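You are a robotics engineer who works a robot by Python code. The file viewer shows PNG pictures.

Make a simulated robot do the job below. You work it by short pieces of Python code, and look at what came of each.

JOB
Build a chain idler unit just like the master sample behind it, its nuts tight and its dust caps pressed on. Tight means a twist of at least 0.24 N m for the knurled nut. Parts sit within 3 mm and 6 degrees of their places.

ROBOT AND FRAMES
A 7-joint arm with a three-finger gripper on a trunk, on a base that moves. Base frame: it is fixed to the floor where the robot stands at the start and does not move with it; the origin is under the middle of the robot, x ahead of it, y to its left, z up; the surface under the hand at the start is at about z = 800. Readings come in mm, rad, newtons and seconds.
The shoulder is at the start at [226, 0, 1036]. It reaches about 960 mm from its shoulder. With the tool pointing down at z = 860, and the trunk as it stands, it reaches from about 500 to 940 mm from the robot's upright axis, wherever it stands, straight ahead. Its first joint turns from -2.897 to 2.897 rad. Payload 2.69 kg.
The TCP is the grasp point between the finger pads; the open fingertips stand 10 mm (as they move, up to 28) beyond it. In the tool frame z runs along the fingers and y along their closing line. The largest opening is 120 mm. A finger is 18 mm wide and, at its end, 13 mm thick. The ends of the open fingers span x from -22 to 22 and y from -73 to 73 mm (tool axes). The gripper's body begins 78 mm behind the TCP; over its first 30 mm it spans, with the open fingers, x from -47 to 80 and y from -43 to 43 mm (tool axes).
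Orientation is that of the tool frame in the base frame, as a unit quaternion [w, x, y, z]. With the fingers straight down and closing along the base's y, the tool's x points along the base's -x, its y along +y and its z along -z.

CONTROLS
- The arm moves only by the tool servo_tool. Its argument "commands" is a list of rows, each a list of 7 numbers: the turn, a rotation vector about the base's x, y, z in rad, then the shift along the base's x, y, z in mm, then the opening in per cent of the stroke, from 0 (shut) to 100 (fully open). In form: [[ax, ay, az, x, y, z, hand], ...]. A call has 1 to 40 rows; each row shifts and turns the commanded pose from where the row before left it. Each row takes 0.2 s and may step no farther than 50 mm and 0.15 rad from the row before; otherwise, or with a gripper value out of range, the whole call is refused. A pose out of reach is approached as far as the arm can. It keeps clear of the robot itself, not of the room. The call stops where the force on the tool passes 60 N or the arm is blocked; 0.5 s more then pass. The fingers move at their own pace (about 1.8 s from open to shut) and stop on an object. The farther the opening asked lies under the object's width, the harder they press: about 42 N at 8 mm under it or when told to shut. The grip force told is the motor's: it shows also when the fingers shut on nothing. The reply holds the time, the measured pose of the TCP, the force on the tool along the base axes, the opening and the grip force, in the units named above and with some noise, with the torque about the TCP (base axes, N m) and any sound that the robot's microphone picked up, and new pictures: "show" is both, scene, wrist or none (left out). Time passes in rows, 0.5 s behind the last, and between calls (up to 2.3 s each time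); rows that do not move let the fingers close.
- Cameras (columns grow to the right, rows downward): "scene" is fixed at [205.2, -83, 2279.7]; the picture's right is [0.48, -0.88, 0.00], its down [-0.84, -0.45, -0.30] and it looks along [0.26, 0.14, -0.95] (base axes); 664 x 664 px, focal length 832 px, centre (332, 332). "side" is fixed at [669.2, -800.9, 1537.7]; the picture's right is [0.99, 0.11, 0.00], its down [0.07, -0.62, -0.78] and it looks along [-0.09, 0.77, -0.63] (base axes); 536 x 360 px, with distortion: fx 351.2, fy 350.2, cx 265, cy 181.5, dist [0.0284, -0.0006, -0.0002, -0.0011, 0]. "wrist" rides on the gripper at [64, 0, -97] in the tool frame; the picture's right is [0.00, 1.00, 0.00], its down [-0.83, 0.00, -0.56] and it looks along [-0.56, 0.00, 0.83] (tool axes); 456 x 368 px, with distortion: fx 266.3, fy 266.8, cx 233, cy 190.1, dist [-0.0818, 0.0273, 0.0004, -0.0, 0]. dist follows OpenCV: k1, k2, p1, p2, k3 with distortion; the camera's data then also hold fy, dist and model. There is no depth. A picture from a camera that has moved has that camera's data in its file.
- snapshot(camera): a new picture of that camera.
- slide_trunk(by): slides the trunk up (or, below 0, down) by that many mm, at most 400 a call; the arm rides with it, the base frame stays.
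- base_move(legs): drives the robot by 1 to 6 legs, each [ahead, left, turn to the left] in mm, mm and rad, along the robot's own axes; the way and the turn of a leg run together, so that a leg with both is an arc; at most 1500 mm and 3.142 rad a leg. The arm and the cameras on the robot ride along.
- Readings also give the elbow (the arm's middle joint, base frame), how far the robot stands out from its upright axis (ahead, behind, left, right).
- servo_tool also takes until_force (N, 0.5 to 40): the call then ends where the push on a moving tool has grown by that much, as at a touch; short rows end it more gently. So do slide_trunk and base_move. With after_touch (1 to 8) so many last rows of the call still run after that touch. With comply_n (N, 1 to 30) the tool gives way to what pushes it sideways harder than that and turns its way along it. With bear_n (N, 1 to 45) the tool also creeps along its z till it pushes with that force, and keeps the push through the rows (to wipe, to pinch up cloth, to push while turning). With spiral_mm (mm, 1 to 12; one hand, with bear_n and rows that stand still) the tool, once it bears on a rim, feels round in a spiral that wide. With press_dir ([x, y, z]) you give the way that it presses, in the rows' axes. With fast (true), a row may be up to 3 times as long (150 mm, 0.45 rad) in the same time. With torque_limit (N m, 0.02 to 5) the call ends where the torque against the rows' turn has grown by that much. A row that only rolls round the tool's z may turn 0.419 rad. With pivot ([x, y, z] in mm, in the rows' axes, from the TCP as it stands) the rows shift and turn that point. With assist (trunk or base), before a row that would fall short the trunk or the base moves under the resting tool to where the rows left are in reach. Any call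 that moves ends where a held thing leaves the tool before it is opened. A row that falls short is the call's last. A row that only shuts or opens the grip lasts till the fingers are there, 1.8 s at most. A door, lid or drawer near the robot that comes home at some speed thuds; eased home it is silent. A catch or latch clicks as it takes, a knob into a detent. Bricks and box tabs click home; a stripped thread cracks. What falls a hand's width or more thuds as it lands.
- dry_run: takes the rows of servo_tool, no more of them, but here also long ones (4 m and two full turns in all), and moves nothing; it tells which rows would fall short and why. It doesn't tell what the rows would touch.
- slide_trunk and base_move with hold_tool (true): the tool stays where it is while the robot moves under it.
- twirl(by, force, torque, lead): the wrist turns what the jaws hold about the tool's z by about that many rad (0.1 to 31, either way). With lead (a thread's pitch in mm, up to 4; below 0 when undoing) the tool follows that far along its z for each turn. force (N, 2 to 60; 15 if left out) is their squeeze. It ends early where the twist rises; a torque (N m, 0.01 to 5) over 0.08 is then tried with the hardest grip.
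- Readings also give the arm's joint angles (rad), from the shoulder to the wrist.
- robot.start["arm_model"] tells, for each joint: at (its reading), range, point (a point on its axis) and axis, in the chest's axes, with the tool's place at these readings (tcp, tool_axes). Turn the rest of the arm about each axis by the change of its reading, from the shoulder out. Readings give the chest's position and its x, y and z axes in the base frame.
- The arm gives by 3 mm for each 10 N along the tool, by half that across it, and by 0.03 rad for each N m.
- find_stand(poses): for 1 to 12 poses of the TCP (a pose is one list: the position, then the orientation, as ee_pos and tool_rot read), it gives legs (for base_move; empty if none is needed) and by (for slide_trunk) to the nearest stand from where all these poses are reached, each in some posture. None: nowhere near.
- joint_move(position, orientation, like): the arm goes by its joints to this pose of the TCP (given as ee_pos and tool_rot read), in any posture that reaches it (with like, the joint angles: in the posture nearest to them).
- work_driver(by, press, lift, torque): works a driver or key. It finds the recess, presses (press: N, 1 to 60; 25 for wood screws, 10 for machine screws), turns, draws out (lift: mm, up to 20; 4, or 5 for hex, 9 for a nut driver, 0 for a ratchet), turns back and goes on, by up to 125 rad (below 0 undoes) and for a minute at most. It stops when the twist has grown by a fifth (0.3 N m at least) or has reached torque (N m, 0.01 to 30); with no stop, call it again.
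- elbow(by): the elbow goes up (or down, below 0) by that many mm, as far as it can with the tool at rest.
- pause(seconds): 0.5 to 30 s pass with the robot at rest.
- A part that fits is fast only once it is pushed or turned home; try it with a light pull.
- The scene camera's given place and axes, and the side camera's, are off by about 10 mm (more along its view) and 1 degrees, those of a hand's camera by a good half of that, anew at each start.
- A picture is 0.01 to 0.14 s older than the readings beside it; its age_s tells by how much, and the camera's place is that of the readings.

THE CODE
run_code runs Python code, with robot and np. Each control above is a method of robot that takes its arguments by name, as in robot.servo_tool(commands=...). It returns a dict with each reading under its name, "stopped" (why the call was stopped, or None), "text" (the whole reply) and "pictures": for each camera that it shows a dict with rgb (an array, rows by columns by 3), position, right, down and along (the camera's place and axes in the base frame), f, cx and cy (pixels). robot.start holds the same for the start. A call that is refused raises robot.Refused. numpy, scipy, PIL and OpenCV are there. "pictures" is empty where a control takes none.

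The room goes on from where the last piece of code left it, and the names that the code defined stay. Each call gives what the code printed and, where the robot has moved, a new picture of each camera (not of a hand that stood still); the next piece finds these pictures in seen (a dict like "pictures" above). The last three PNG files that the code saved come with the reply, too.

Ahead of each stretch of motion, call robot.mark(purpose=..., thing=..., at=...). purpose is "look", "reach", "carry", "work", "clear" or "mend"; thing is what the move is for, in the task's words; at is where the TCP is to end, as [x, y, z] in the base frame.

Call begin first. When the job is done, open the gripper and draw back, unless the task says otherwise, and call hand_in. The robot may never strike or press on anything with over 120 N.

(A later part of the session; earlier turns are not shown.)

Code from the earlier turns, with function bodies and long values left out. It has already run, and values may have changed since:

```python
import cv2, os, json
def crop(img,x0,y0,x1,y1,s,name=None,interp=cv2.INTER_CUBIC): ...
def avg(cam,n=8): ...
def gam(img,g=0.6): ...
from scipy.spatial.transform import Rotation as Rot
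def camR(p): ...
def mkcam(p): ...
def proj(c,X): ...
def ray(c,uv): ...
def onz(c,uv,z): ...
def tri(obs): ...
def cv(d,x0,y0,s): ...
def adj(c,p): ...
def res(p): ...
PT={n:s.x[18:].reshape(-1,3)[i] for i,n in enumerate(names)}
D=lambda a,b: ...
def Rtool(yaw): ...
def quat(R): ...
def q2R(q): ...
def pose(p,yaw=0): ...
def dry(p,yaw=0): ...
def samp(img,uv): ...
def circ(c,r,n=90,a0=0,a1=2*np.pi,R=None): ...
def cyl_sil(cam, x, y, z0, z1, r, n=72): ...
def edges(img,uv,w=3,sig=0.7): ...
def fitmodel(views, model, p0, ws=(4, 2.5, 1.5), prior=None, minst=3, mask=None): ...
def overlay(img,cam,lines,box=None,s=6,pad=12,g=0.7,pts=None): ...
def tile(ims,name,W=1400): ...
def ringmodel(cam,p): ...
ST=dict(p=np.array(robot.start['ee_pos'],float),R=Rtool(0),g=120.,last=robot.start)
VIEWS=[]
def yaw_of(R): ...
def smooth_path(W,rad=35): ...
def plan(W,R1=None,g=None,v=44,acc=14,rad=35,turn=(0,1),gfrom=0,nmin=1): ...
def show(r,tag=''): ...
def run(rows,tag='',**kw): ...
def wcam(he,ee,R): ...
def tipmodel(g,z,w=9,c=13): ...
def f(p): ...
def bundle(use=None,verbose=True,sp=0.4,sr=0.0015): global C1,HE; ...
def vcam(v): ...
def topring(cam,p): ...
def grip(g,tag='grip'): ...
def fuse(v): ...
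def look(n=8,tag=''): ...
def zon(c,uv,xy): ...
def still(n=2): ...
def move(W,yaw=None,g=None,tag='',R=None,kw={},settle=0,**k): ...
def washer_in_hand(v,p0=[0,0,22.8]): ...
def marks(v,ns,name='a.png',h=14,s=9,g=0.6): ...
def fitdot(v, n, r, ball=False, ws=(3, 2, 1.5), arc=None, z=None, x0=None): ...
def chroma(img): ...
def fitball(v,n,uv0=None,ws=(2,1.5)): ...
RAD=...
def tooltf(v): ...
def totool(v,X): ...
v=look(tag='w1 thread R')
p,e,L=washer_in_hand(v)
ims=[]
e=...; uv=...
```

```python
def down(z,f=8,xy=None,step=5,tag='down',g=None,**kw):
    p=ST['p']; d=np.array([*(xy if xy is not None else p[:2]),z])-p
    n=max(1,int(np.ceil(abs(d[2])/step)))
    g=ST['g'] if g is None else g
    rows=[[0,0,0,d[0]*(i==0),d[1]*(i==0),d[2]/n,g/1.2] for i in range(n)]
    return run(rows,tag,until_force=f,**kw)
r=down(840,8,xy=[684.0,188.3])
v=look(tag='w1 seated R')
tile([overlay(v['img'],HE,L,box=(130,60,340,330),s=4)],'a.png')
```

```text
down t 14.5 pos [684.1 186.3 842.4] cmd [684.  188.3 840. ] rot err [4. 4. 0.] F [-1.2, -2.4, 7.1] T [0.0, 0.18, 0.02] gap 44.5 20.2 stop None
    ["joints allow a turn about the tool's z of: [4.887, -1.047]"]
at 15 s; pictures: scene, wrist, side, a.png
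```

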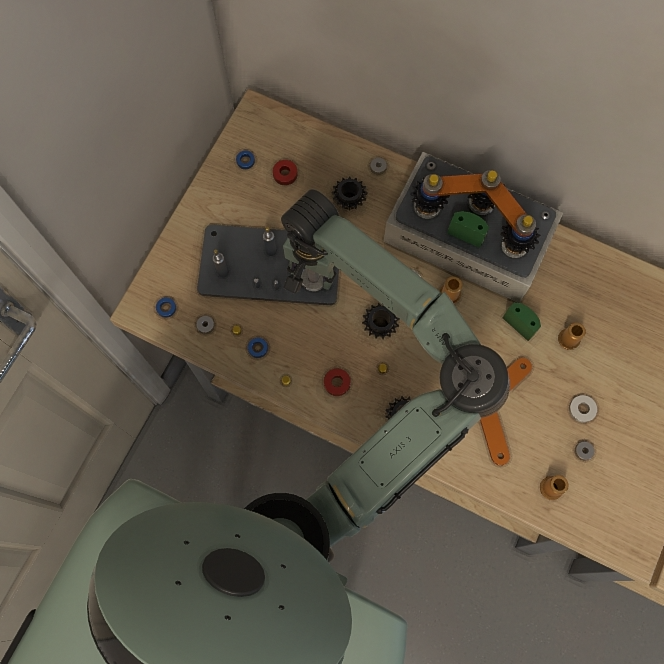

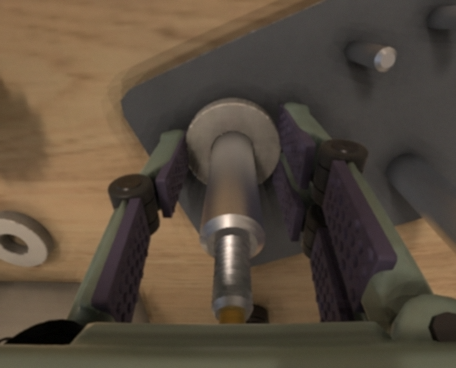

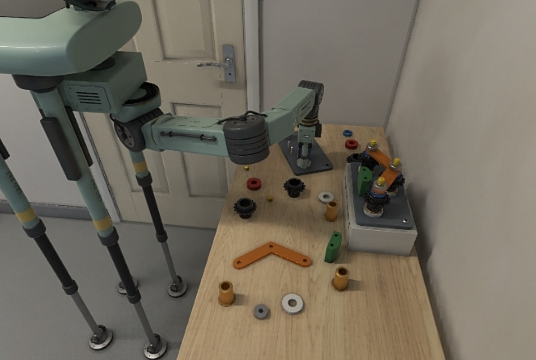

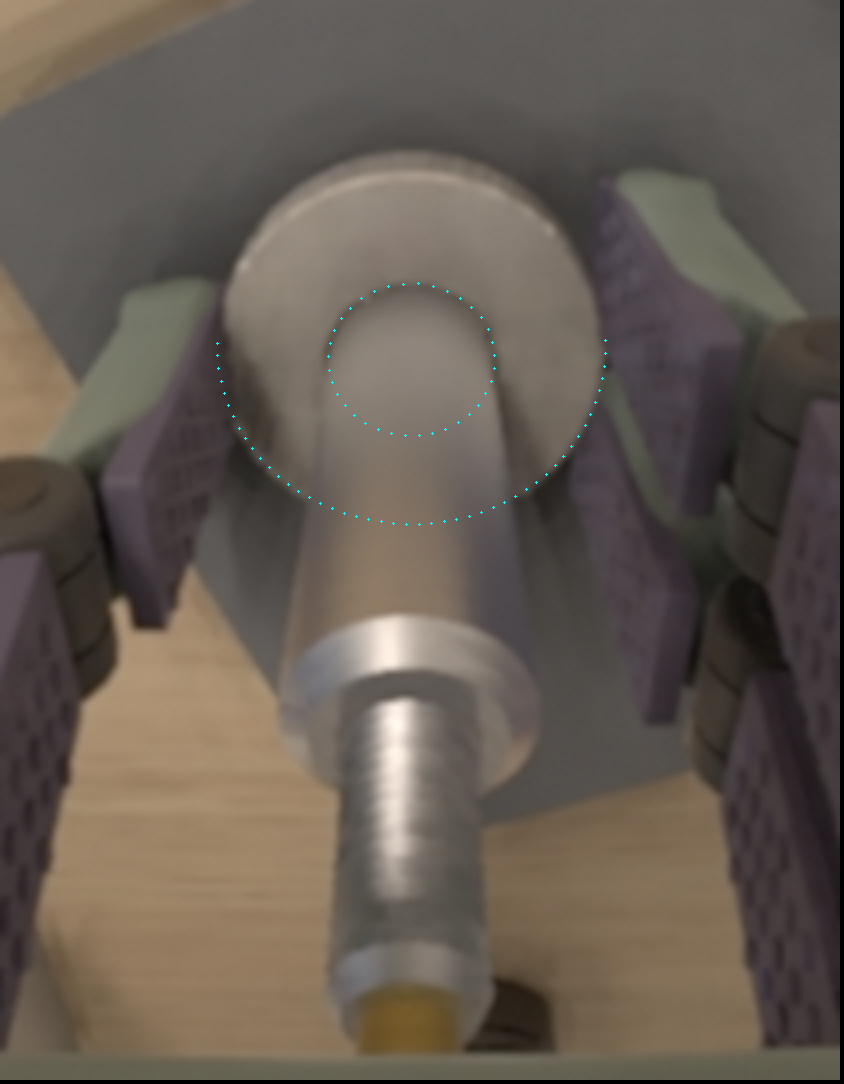

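```python
VIEWS[-1]['obs']={}
v=VIEWS[-1]
for n in ['pin2','wash1']:
    uv,p_,e,L_=fitdot(v,n,RAD[n]); print(n,uv,p_,round(e,2),p_[:2]-PT[n][:2]); v['obs'][n]=uv
robot.mark(purpose='clear',thing='washer',at=[684,188,960])
r=grip(60,'release')
r=move([[684,188,950]],tag='rise',settle=0)
v=look(tag='after w1')
tile([overlay(v['img'],vcam(v),[np.array([PT[n] for n in PT if np.linalg.norm(PT[n][:2]-[680,180])<260])],box=(0,0,456,368),s=3)],'a.png')
```

```text
pin2 [385.55  59.58] [638.85 241.14   3.97] 0.15 [ 0.9  -0.37]
wash1 [ 13.84 244.62] [761.03  27.58  10.14] 0.1 [ 1.17 -0.46]
release t 15.7 pos [683.7 187.7 841. ] cmd [684.  188.3 840. ] rot err [2. 2. 0.] F [-1.1, -0.9, 0.4] T [-0.01, -0.06, 0.03] gap 60.2 0.0 stop None
    ['mean force: [-0.22, -0.24, -0.11]', "joints allow a turn about the tool's z of: [4.887, -1.047]"]
rise t 17.3 pos [684.  187.9 950.5] cmd [684. 188. 950.] rot err [4. 2. 0.] F [1.5, 0.2, -0.1] T [-0.05, 0.01, 0.0] gap 60.2 0.1 stop None
    ["joints allow a turn about the tool's z of: [4.887, -1.047]"]
at 17 s; pictures: scene, wrist, side, a.png
```

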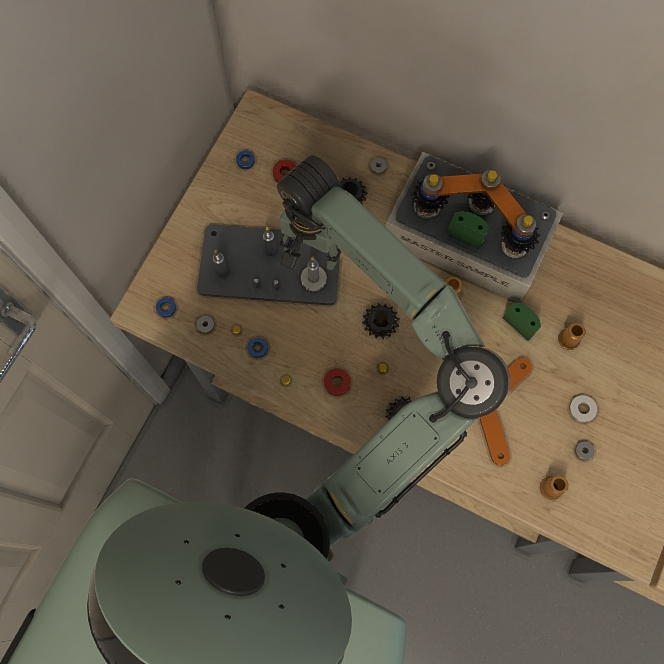

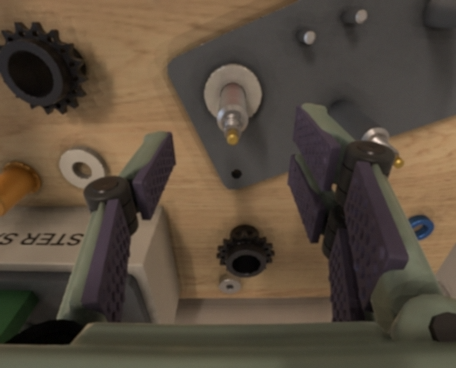

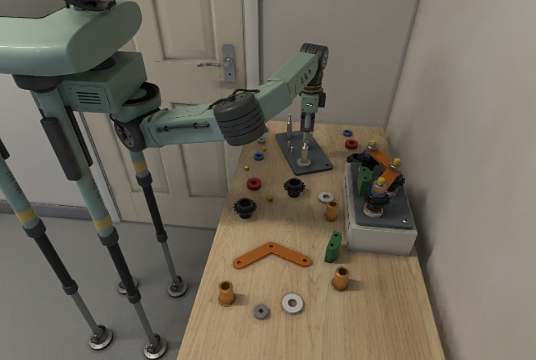

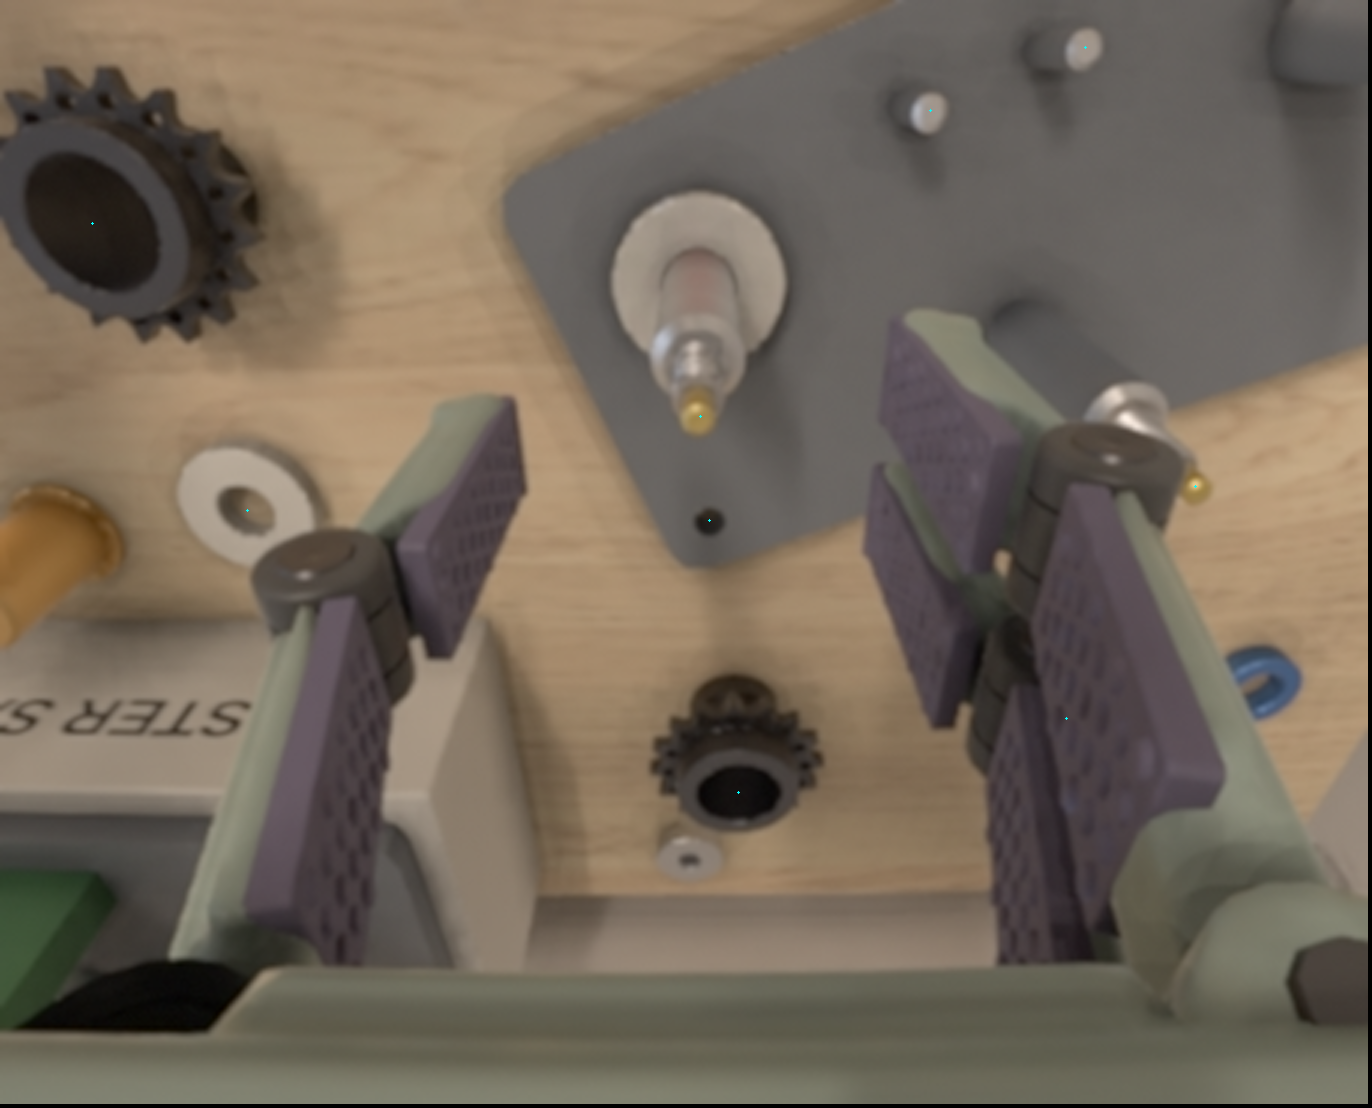

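```python
RAD.update(ph1=4.4,ph2=4.4,nutA=4.5,nutB=4.5,nutC=4.5)
def observe(v,ns,show_=True,s=5):
    v.setdefault('obs',{}); ims=[]
    for n in ns:
        uv,p_,e,L_=fitball(v,n,ws=(3,2,1.5)) if n.startswith('tip') else fitdot(v,n,RAD[n])
        print(n,'r',round(p_[2],2),'e',round(e,2),'d',p_[:2]-PT[n][:2],end=' | '); v['obs'][n]=uv
        im=overlay(v['img'],vcam(v),L_,s=s,pad=7,g=0.55); cv2.putText(im,n,(3,12),0,0.45,(255,255,255),1); ims.append(im)
    print(); return ims
ims=observe(v,['tipR','tipM','pin1','pin2','ph2','wash1','sprB','sprC','nutA'])
bundle()
for n in ['tipL','tipM','tipR','pin1','pin2','wash1','wash3']: print(n,PT[n])
x,y=PT['wash1'][:2]
robot.mark(purpose='reach',thing='washer',at=[x,y,830])
r=move([[690,176,968],[x-4,y+8,940],[x,y,880],[x,y,830]],tag='to wash1',settle=1)
v=look(tag='wash1 at')
p,e,E=fitmodel([(HE,v['img'])],topring,[0,0,22.5,24,10.25],prior=[5,5,5,.01,1]); print(p,e)
tile([overlay(v['img'],HE,topring(0,p),box=(130,70,340,240),s=4)]+ims,'a.png')
```

```text
tipR r 3.34 e 0.09 d [ 0.24 -0.48] | tipM r 2.78 e 0.11 d [0.54 0.  ] | pin1 r 3.9 e 0.09 d [ 0.45 -0.31] | pin2 r 3.98 e 0.08 d [ 0.55 -0.26] | ph2 r 5.14 e 0.09 d [ 0.83 -0.01] | wash1 r 10.15 e 0.1 d [ 0.58 -0.33] | sprB r 16.15 e 0.13 d [ 0.38 -0.09] | sprC r 15.67 e 0.1 d [0.87 0.02] | nutA r 4.62 e 0.08 d [ 1.29 -0.61] | 
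rms 0.56 he [-1.77  3.67 -6.64] [ 57.24   0.4  -98.19] sd [1.92 1.89 1.35] [0.47 0.3  0.87] tip [ 8.61 12.92  0.73] [(120.0, np.float64(10.0)), (62.1, np.float64(25.8))]
start [ 0.73 -0.02  0.05] [-0.02  0.32  0.19] {'nutA': [-0.8, 1.8]}
wash2 high [ 0.2   0.02 -0.69] [ 0.13 -0.5  -0.14] {'g1': [-1.1, -0.1]}
wash2 low [-0.15  0.1   0.08] [-0.02  0.05  0.03] {}
w1 carry [-0.34 -0.36  0.81] [ 0.1  -0.   -0.51] {}
w1 over R [-0.92 -0.5  -0.22] [ 0.22 -0.32  0.25] {}
w1 thread R [0.41 0.01 0.34] [0.01 0.19 0.24] {}
w1 seated R [ 0.15  0.17 -0.35] [-0.51  0.03 -0.04] {}
after w1 [-0.44  0.81  0.07] [-0.08  0.09 -0.14] {}
tipL [620.47 345.19 913.63]
tipM [698.43 284.36 913.62]
tipR [683.64 187.29 913.65]
pin1 [625.03 274.83 841.08]
pin2 [638.37 241.28 841.06]
wash1 [760.    27.8  808.09]
wash3 [ 677.84 -352.92  808.02]
to wash1 t 19.8 pos [759.7  26.5 830.3] cmd [760.   27.8 830. ] rot err [2. 2. 0.] F [-0.7, -0.2, 0.1] T [0.02, -0.01, 0.04] gap 60.2 0.0 stop None
    ["joints allow a turn about the tool's z of: [5.411, -0.698]"]
[-0.48  1.05 23.74 24.   10.32] 0.18605185552198403
at 20 s; pictures: scene, wrist, side, a.png
```

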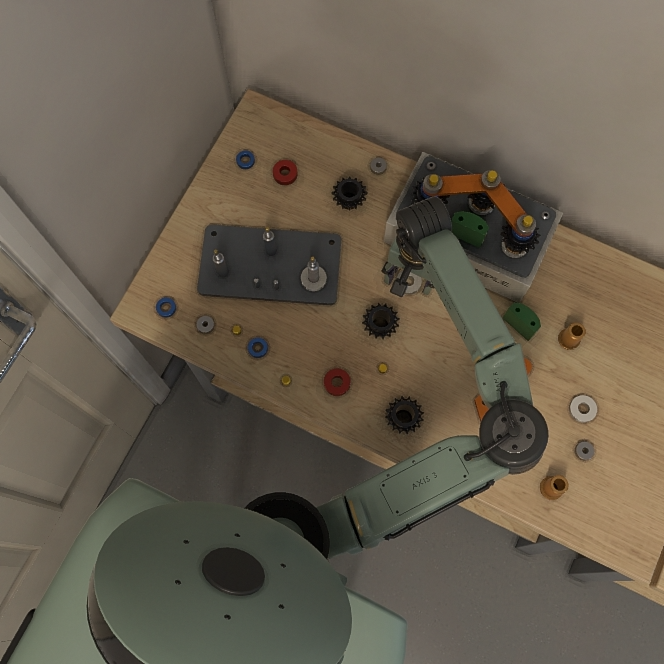

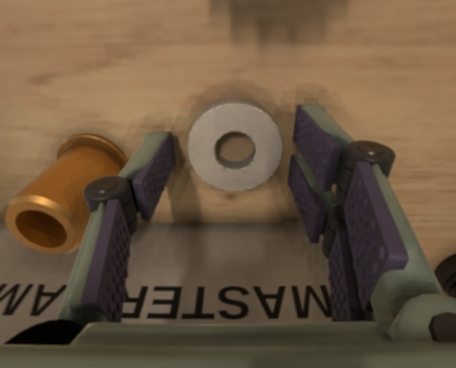

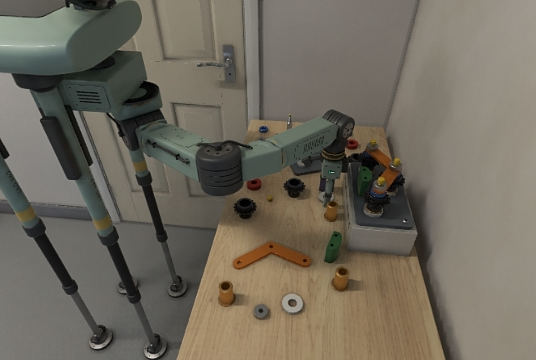

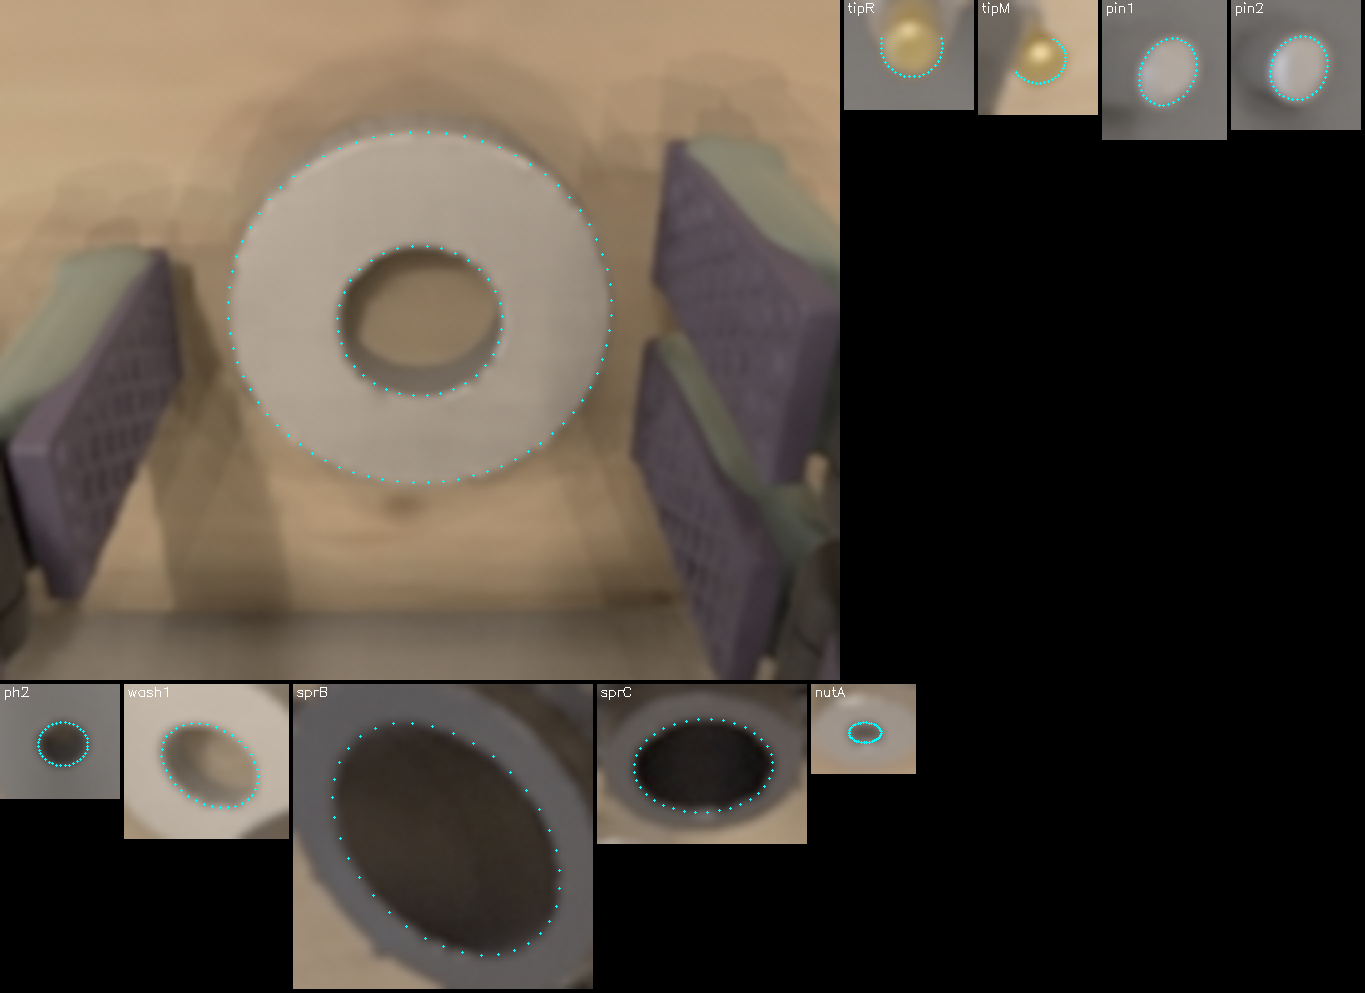

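```python
ims=observe(v,['wash1','bush1'])
r=run([[0,0,0,0,0,-0.8,60/1.2],[0,0,0,0,0,0,39/1.2]],'grip')
v=look(tag='wash1 gripped'); p,e,E=fitmodel([(HE,v['img'])],topring,[0,0,22.5,24,10.25],prior=[5,5,5,.01,1]); print(p,e)
assert 42<r['finger_gap']<48
held=p[:3].copy()
x,y=PT['tipM'][:2]
robot.mark(purpose='carry',thing='washer',at=[x,y,842])
tx,ty=x+held[0]+0.3,y-held[1]+0.7
r=move([[760,27.8,900],[745,130,975],[tx,ty,985],[tx,ty,955]],tag='to M',settle=1,rad=[40,50,22])
v=look(tag='w2 over M')
p,e,L=washer_in_hand(v,held); print(p,e)
tile([overlay(v['img'],vcam(v),[np.array([PT[n] for n in PT if np.linalg.norm(PT[n][:2]-[680,280])<260])],box=(0,0,456,368),s=3)],'a.png')
```

```text
wash1 r 10.21 e 0.1 d [-0.34 -0.31] | bush1 r 10.09 e 0.09 d [-0.69 -0.06] | 
grip t 20.9 pos [760.6  26.5 829. ] cmd [760.   27.8 829.2] rot err [2. 2. 0.] F [-0.4, -0.6, 0.5] T [0.04, 0.01, -0.03] gap 46.4 31.5 stop None
    ["joints allow a turn about the tool's z of: [5.411, -0.698]"]
[-0.95  0.69 21.55 24.   10.34] 0.19132202954726088
to M t 23.9 pos [697.6 282.1 954.5] cmd [697.8 284.4 955. ] rot err [2. 2. 0.] F [-0.8, 0.5, -0.3] T [0.02, 0.01, 0.02] gap 46.4 31.7 stop None
    ["joints allow a turn about the tool's z of: [4.887, -1.047]"]
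[-0.67  0.66 20.96] 0.2119203748504939
at 24 s; pictures: scene, wrist, side, a.png
```

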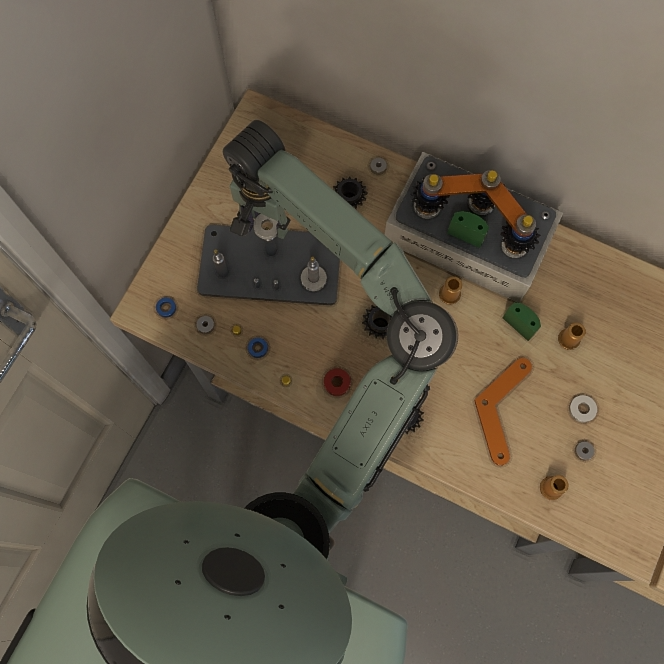

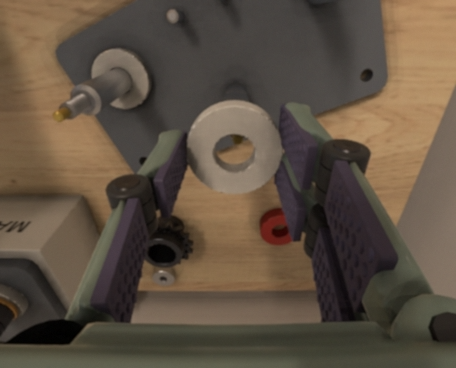

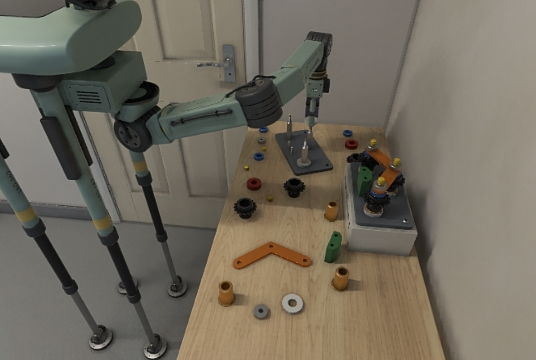

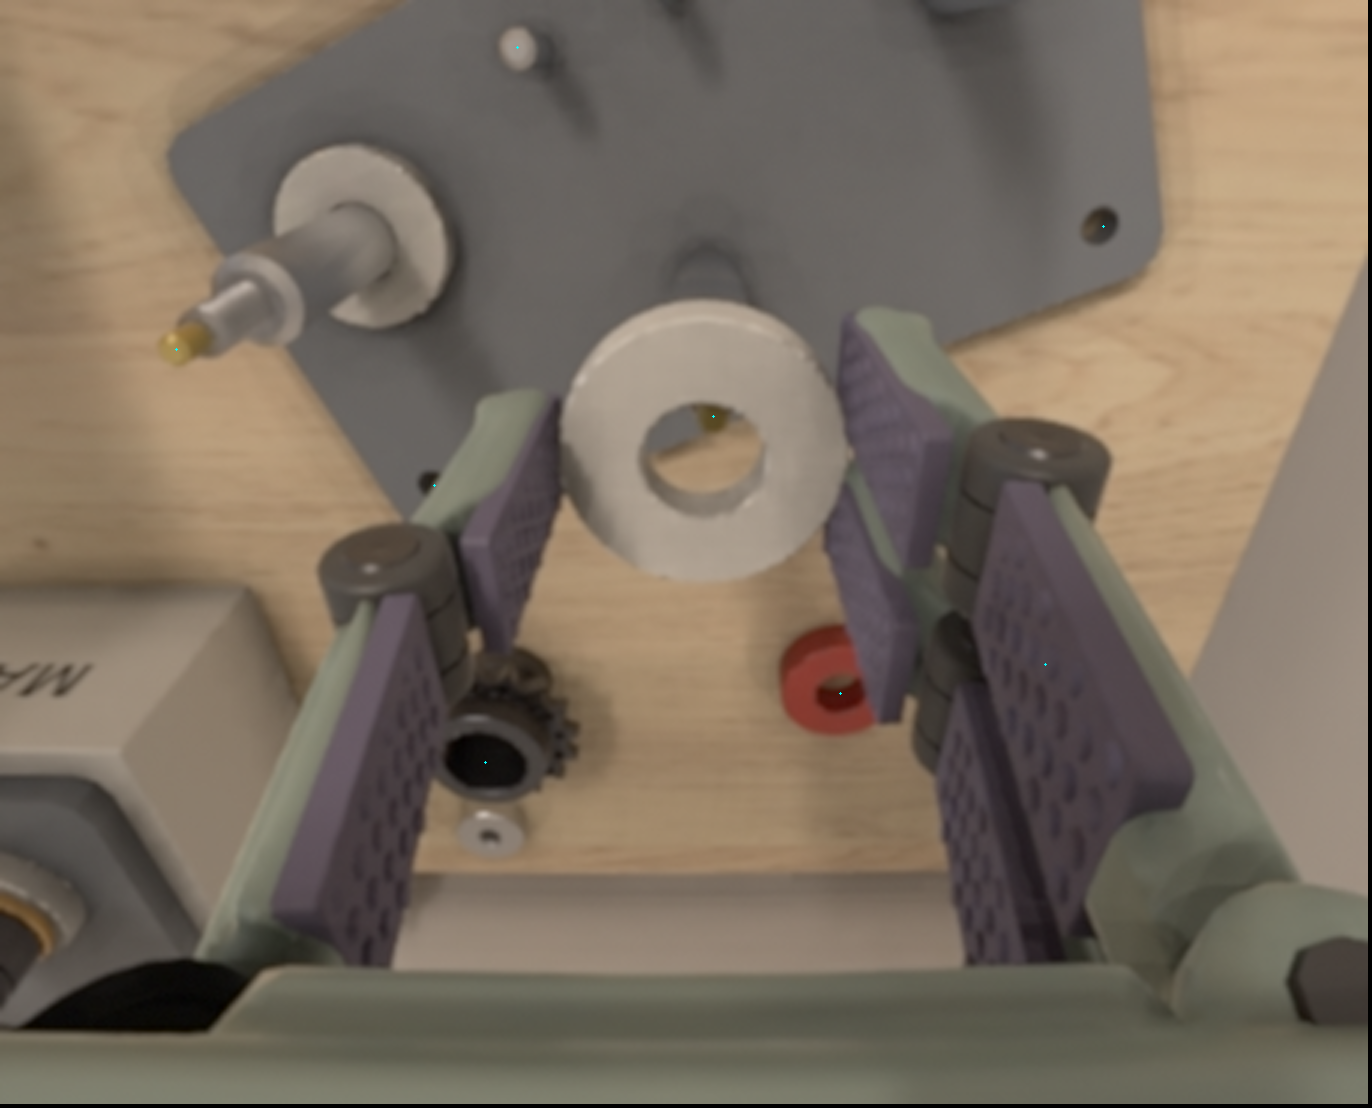

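```python
ims=observe(v,['tipR','pin2','ph1','sprC','nutA'])
print('tipM in tool',totool(v,PT['tipM']))
r=move([[697.8,284.7,917]],tag='thread M',settle=1,acc=8)
v=look(tag='w2 thread M')
p,e,L=washer_in_hand(v,held); print(p,e)
ims+=observe(v,['tipM','tipR','pin2','ph1','sprC'])
bundle()
tt=totool(v,PT['tipM']); print('tipM',PT['tipM'],'in tool',tt,'held',p)
tile([overlay(v['img'],HE,L+[totool(v,circ([*PT['tipM'][:2],881],9.5,36))],box=(170,80,300,200),s=6)]+ims,'a.png')
```

```text
tipR r 2.94 e 0.08 d [-0.16  0.22] | pin2 r 3.92 e 0.11 d [0.19 0.24] | ph1 r 5.28 e 0.08 d [ 0.05 -0.96] | sprC r 15.55 e 0.1 d [-0.07  0.1 ] | nutA r 4.51 e 0.1 d [-0.03 -0.58] | 
tipM in tool [-0.78  2.65 40.17]
thread M t 25.1 pos [697.5 282.4 915.4] cmd [697.8 284.7 917. ] rot err [2. 2. 0.] F [0.0, 0.2, 0.5] T [-0.01, 0.0, 0.01] gap 46.4 31.5 stop None
    ["joints allow a turn about the tool's z of: [4.887, -1.047]"]
[-0.33  0.65 20.33] 0.2409785860618878
tipM r 2.89 e 0.18 d [0.44 0.59] | tipR r 3.03 e 0.1 d [-0.09  0.22] | pin2 r 4.03 e 0.1 d [0.09 0.36] | ph1 r 5.31 e 0.09 d [-0.15 -0.16] | sprC r 15.58 e 0.11 d [0.46 0.61] | 
rms 0.55 he [-2.35  3.76 -6.89] [ 57.19   0.41 -98.24] sd [1.67 1.48 1.14] [0.46 0.25 0.87] tip [ 8.61 12.92  0.75] [(120.0, np.float64(10.0)), (62.1, np.float64(25.9))]
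start [ 0.59 -0.04  0.03] [-0.03  0.31  0.2 ] {'nutA': [-0.7, 1.9]}
wash2 high [ 0.04  0.07 -0.59] [ 0.08 -0.57 -0.23] {'g1': [-1.2, -0.1]}
wash2 low [-0.14  0.17  0.04] [-0.09  0.01 -0.01] {}
w1 carry [-0.36 -0.44  0.56] [ 0.08 -0.02 -0.51] {}
w1 over R [-0.87 -0.62 -0.43] [ 0.22 -0.28  0.27] {}
w1 thread R [ 0.57 -0.16  0.2 ] [-0.01  0.22  0.24] {}
w1 seated R [ 0.21  0.21 -0.4 ] [-0.54  0.03 -0.06] {}
after w1 [-0.3   0.67 -0.15] [-0.08  0.12 -0.11] {}
wash1 at [-0.1   0.04  0.22] [0.2  0.18 0.09] {}
w2 over M [0.27 0.32 0.64] [-0.03  0.05  0.23] {}
w2 thread M [-0.21 -0.01 -0.17] [ 0.01 -0.27 -0.24] {}
tipM [698.67 284.63 913.44] in tool [-0.86  1.85  2.05] held [-0.33  0.65 20.33]
at 25 s; pictures: scene, wrist, side, a.png
```

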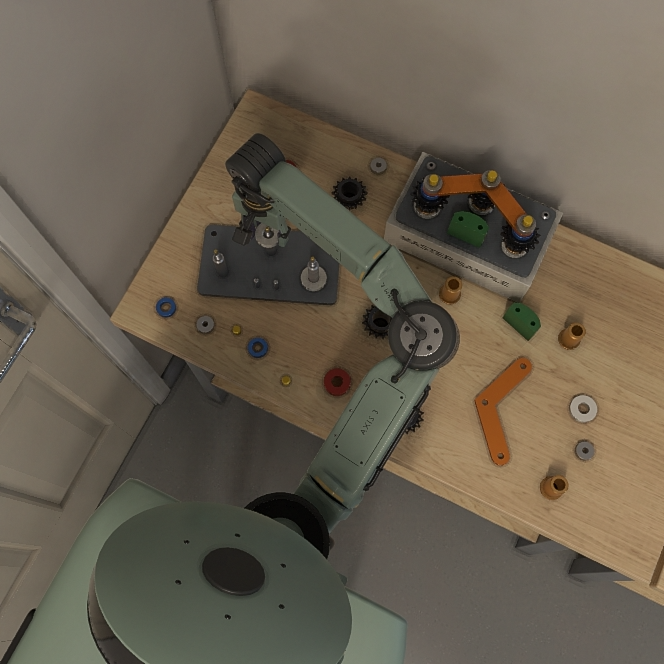

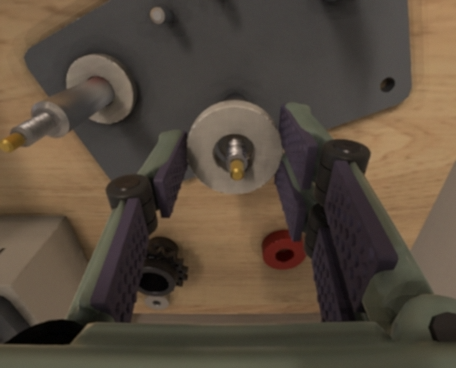

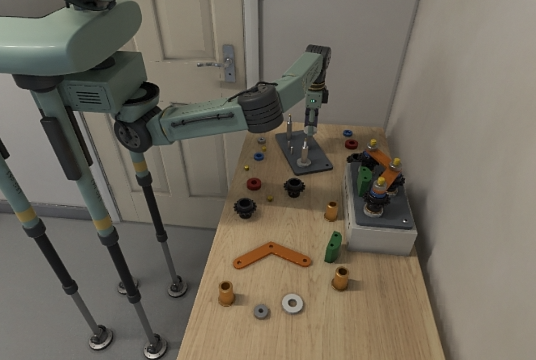

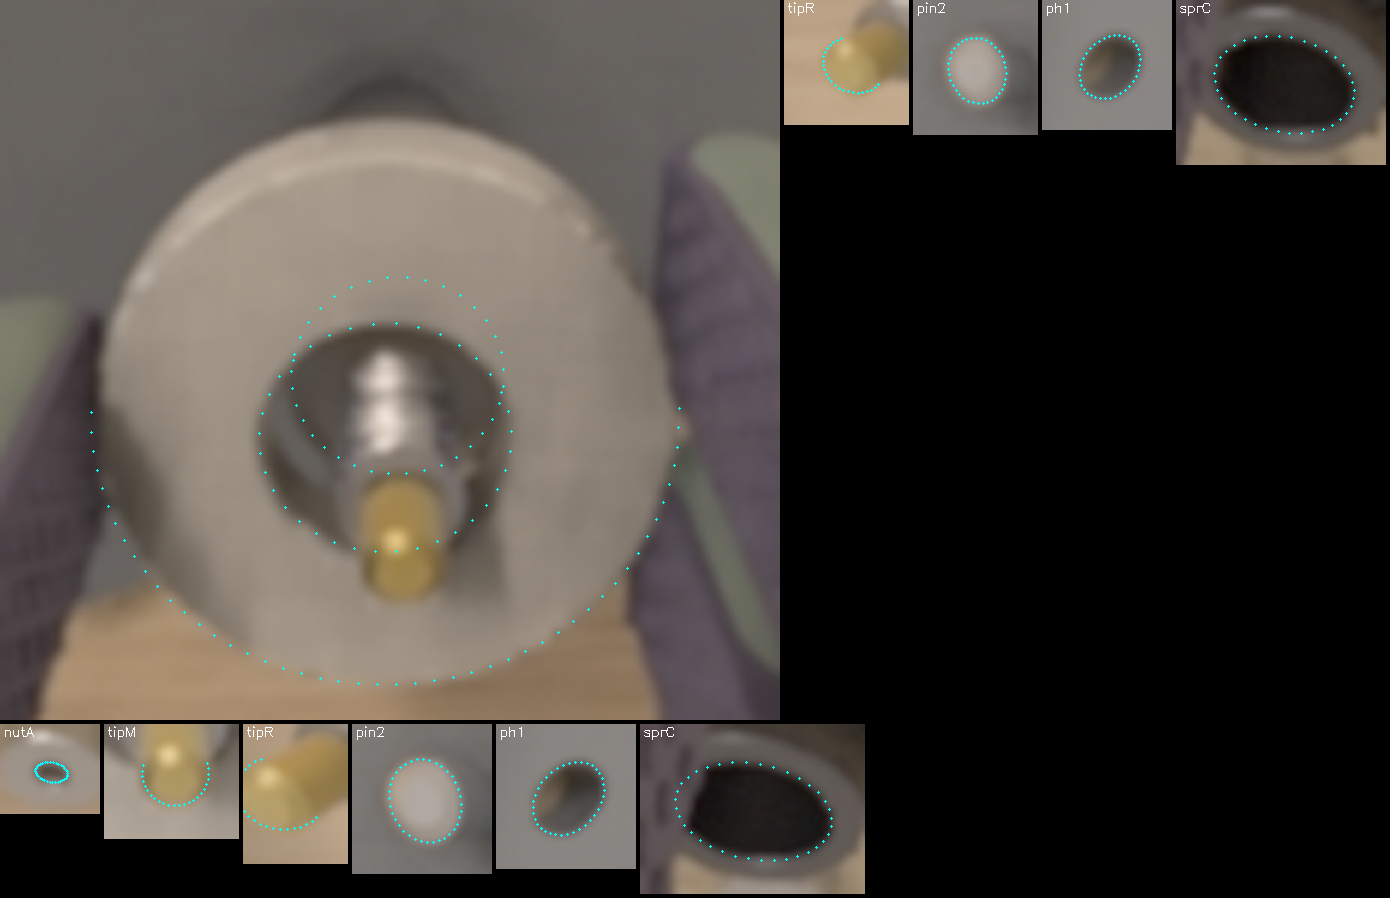

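```python
r=down(840.3,6,xy=ST['p'][:2]+[0.2,1.2])
print(r['text'])
v=look(tag='w2 seated M')
tile([overlay(v['img'],HE,L,box=(130,60,340,330),s=4)],'a.png')
```

```text
down t 28.6 pos [698.2 283.6 840.9] cmd [698.  285.9 840.3] rot err [0. 2. 0.] F [0.2, -2.4, 2.2] T [-0.02, -0.03, 0.0] gap 46.4 32.0 stop None
    ["joints allow a turn about the tool's z of: [4.887, -1.047]"]
time: 28.6
ee_pos: [698.2, 283.6, 840.9]
tool_rot: [-0.001, 0.0, 1.0, 0.0]
force: [0.2, -2.4, 2.2]
ft_torque: [-0.02, -0.03, 0.0]
finger_gap: 46.4
finger_force: 32.0
joint angles: [0.253, 1.784, -1.677, 1.595, -1.356, 1.463, -1.822]
elbow: [575.7, -54.5, 1111.2]
joints allow a turn about the tool's z of: [4.887, -1.047]
trunk travel left (down, up): [-613.0, 1.0]
robot x, y, heading: [-0.1, 1.6, 0.001]
stands out: [745.0, 306.0, 329.0, 306.0]
chest position: [126.1, -0.6, 1037.0]
chest axes: [[1.0, 0.0001, 0.0001], [-0.0001, 1.0, 0.0002], [-0.0001, -0.0002, 1.0]]
at 29 s; pictures: scene, wrist, side, a.png
```

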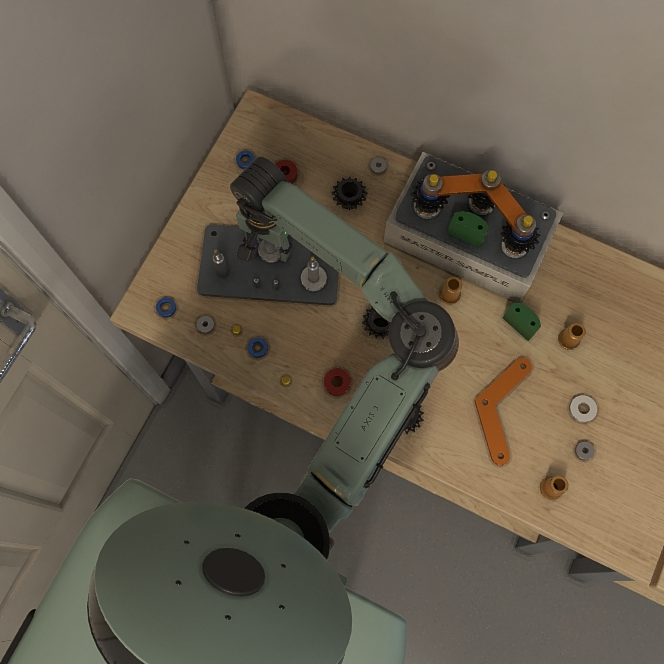

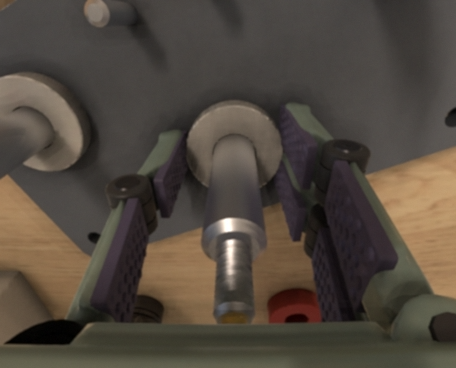

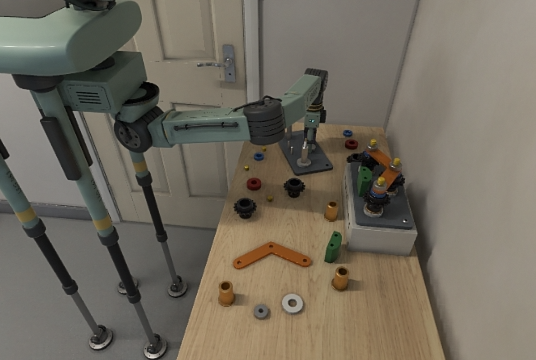

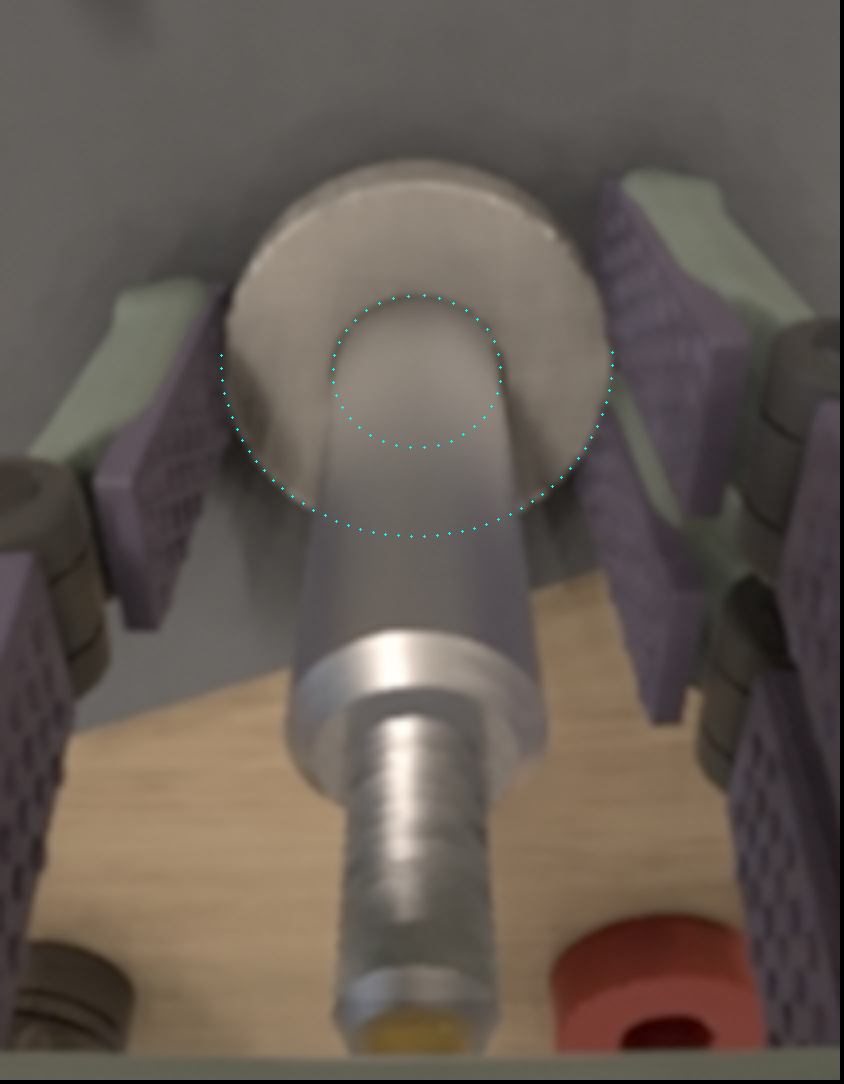

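```python
robot.mark(purpose='clear',thing='washer',at=[698,285,965])
r=grip(60,'release')
x,y=PT['wash3'][:2]
W=[[698,285,975],[680,-20,975],[x,y+25,935],[x,y,865]]
for yaw in (0,-0.3):
    rows=plan(W,Rtool(yaw),60,rad=[22,60,40]); print(len(rows),robot.dry_run(commands=rows)['text'])
```

```text
release t 29.4 pos [698.9 284.9 839.7] cmd [698.  285.9 840.3] rot err [2. 2. 0.] F [-0.2, -0.4, -0.2] T [0.0, 0.01, 0.01] gap 60.5 0.1 stop None
    ['mean force: [0.31, -0.81, 0.38]', "joints allow a turn about the tool's z of: [4.887, -1.047]"]
22 would fall short: row 20, 21 (row 20: joint 7 at its end (1 is at the shoulder); short by 11.0 mm and 0.0 rad; another posture of the arm reaches the last pose; with assist the robot looks for a place from which the rows are in reach)
22 every row is in reach
at 29 s; pictures: scene, wrist, side
```

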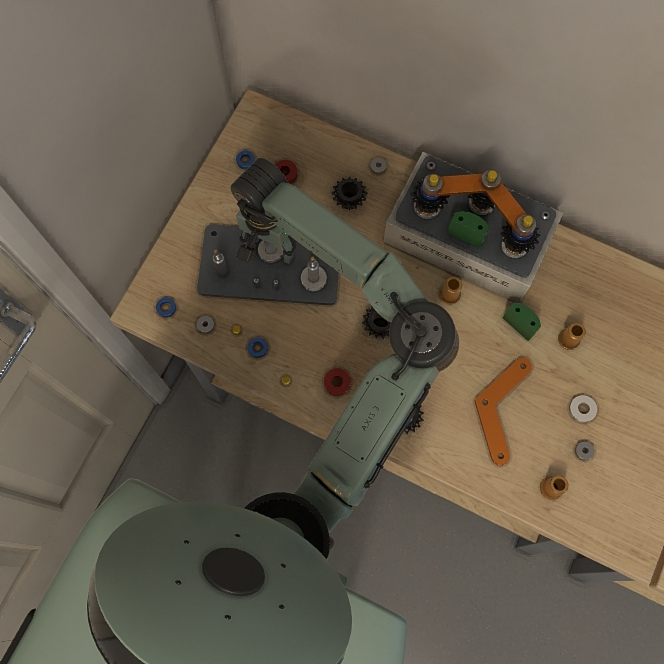

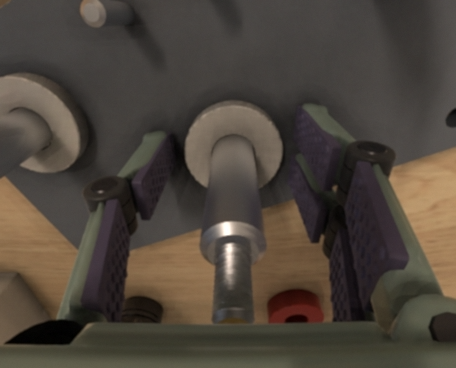

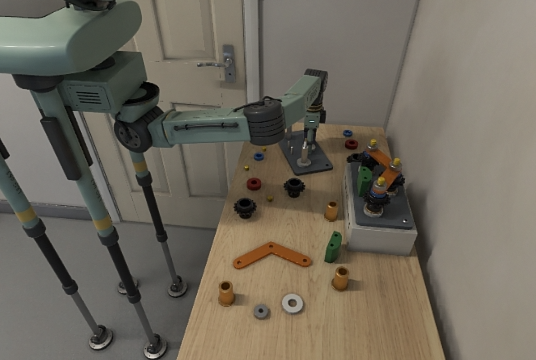

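```python
robot.mark(purpose='reach',thing='washer',at=[x,y,830])
r=move(W,yaw=-0.3,g=60,rad=[22,60,40],turn=(0.25,0.9),settle=1,tag='to wash3')
v=look(tag='wash3 hover')
tile([overlay(v['img'],vcam(v),[np.array([PT[n] for n in PT if np.linalg.norm(PT[n][:2]-[x,y])<260])],box=(0,0,456,368),s=3)],'a.png')
p,e,E=fitmodel([(vcam(v),v['img'])],topring,[*PT['wash3'],24,10.25],prior=[5,5,5,.01,1]); print(p,e)
```

```text
to wash3 t 34.3 pos [ 679.5 -353.5  862.7] cmd [ 677.7 -353.1  865. ] rot err [-1.  4. -1.] F [-0.2, -0.8, 0.4] T [-0.01, 0.0, 0.04] gap 60.5 0.1 stop None
    ["joints allow a turn about the tool's z of: [5.76, -0.175]"]
[ 677.95 -353.92  808.4    24.     10.23] 0.18755727907639708
at 34 s; pictures: scene, wrist, side, a.png
```

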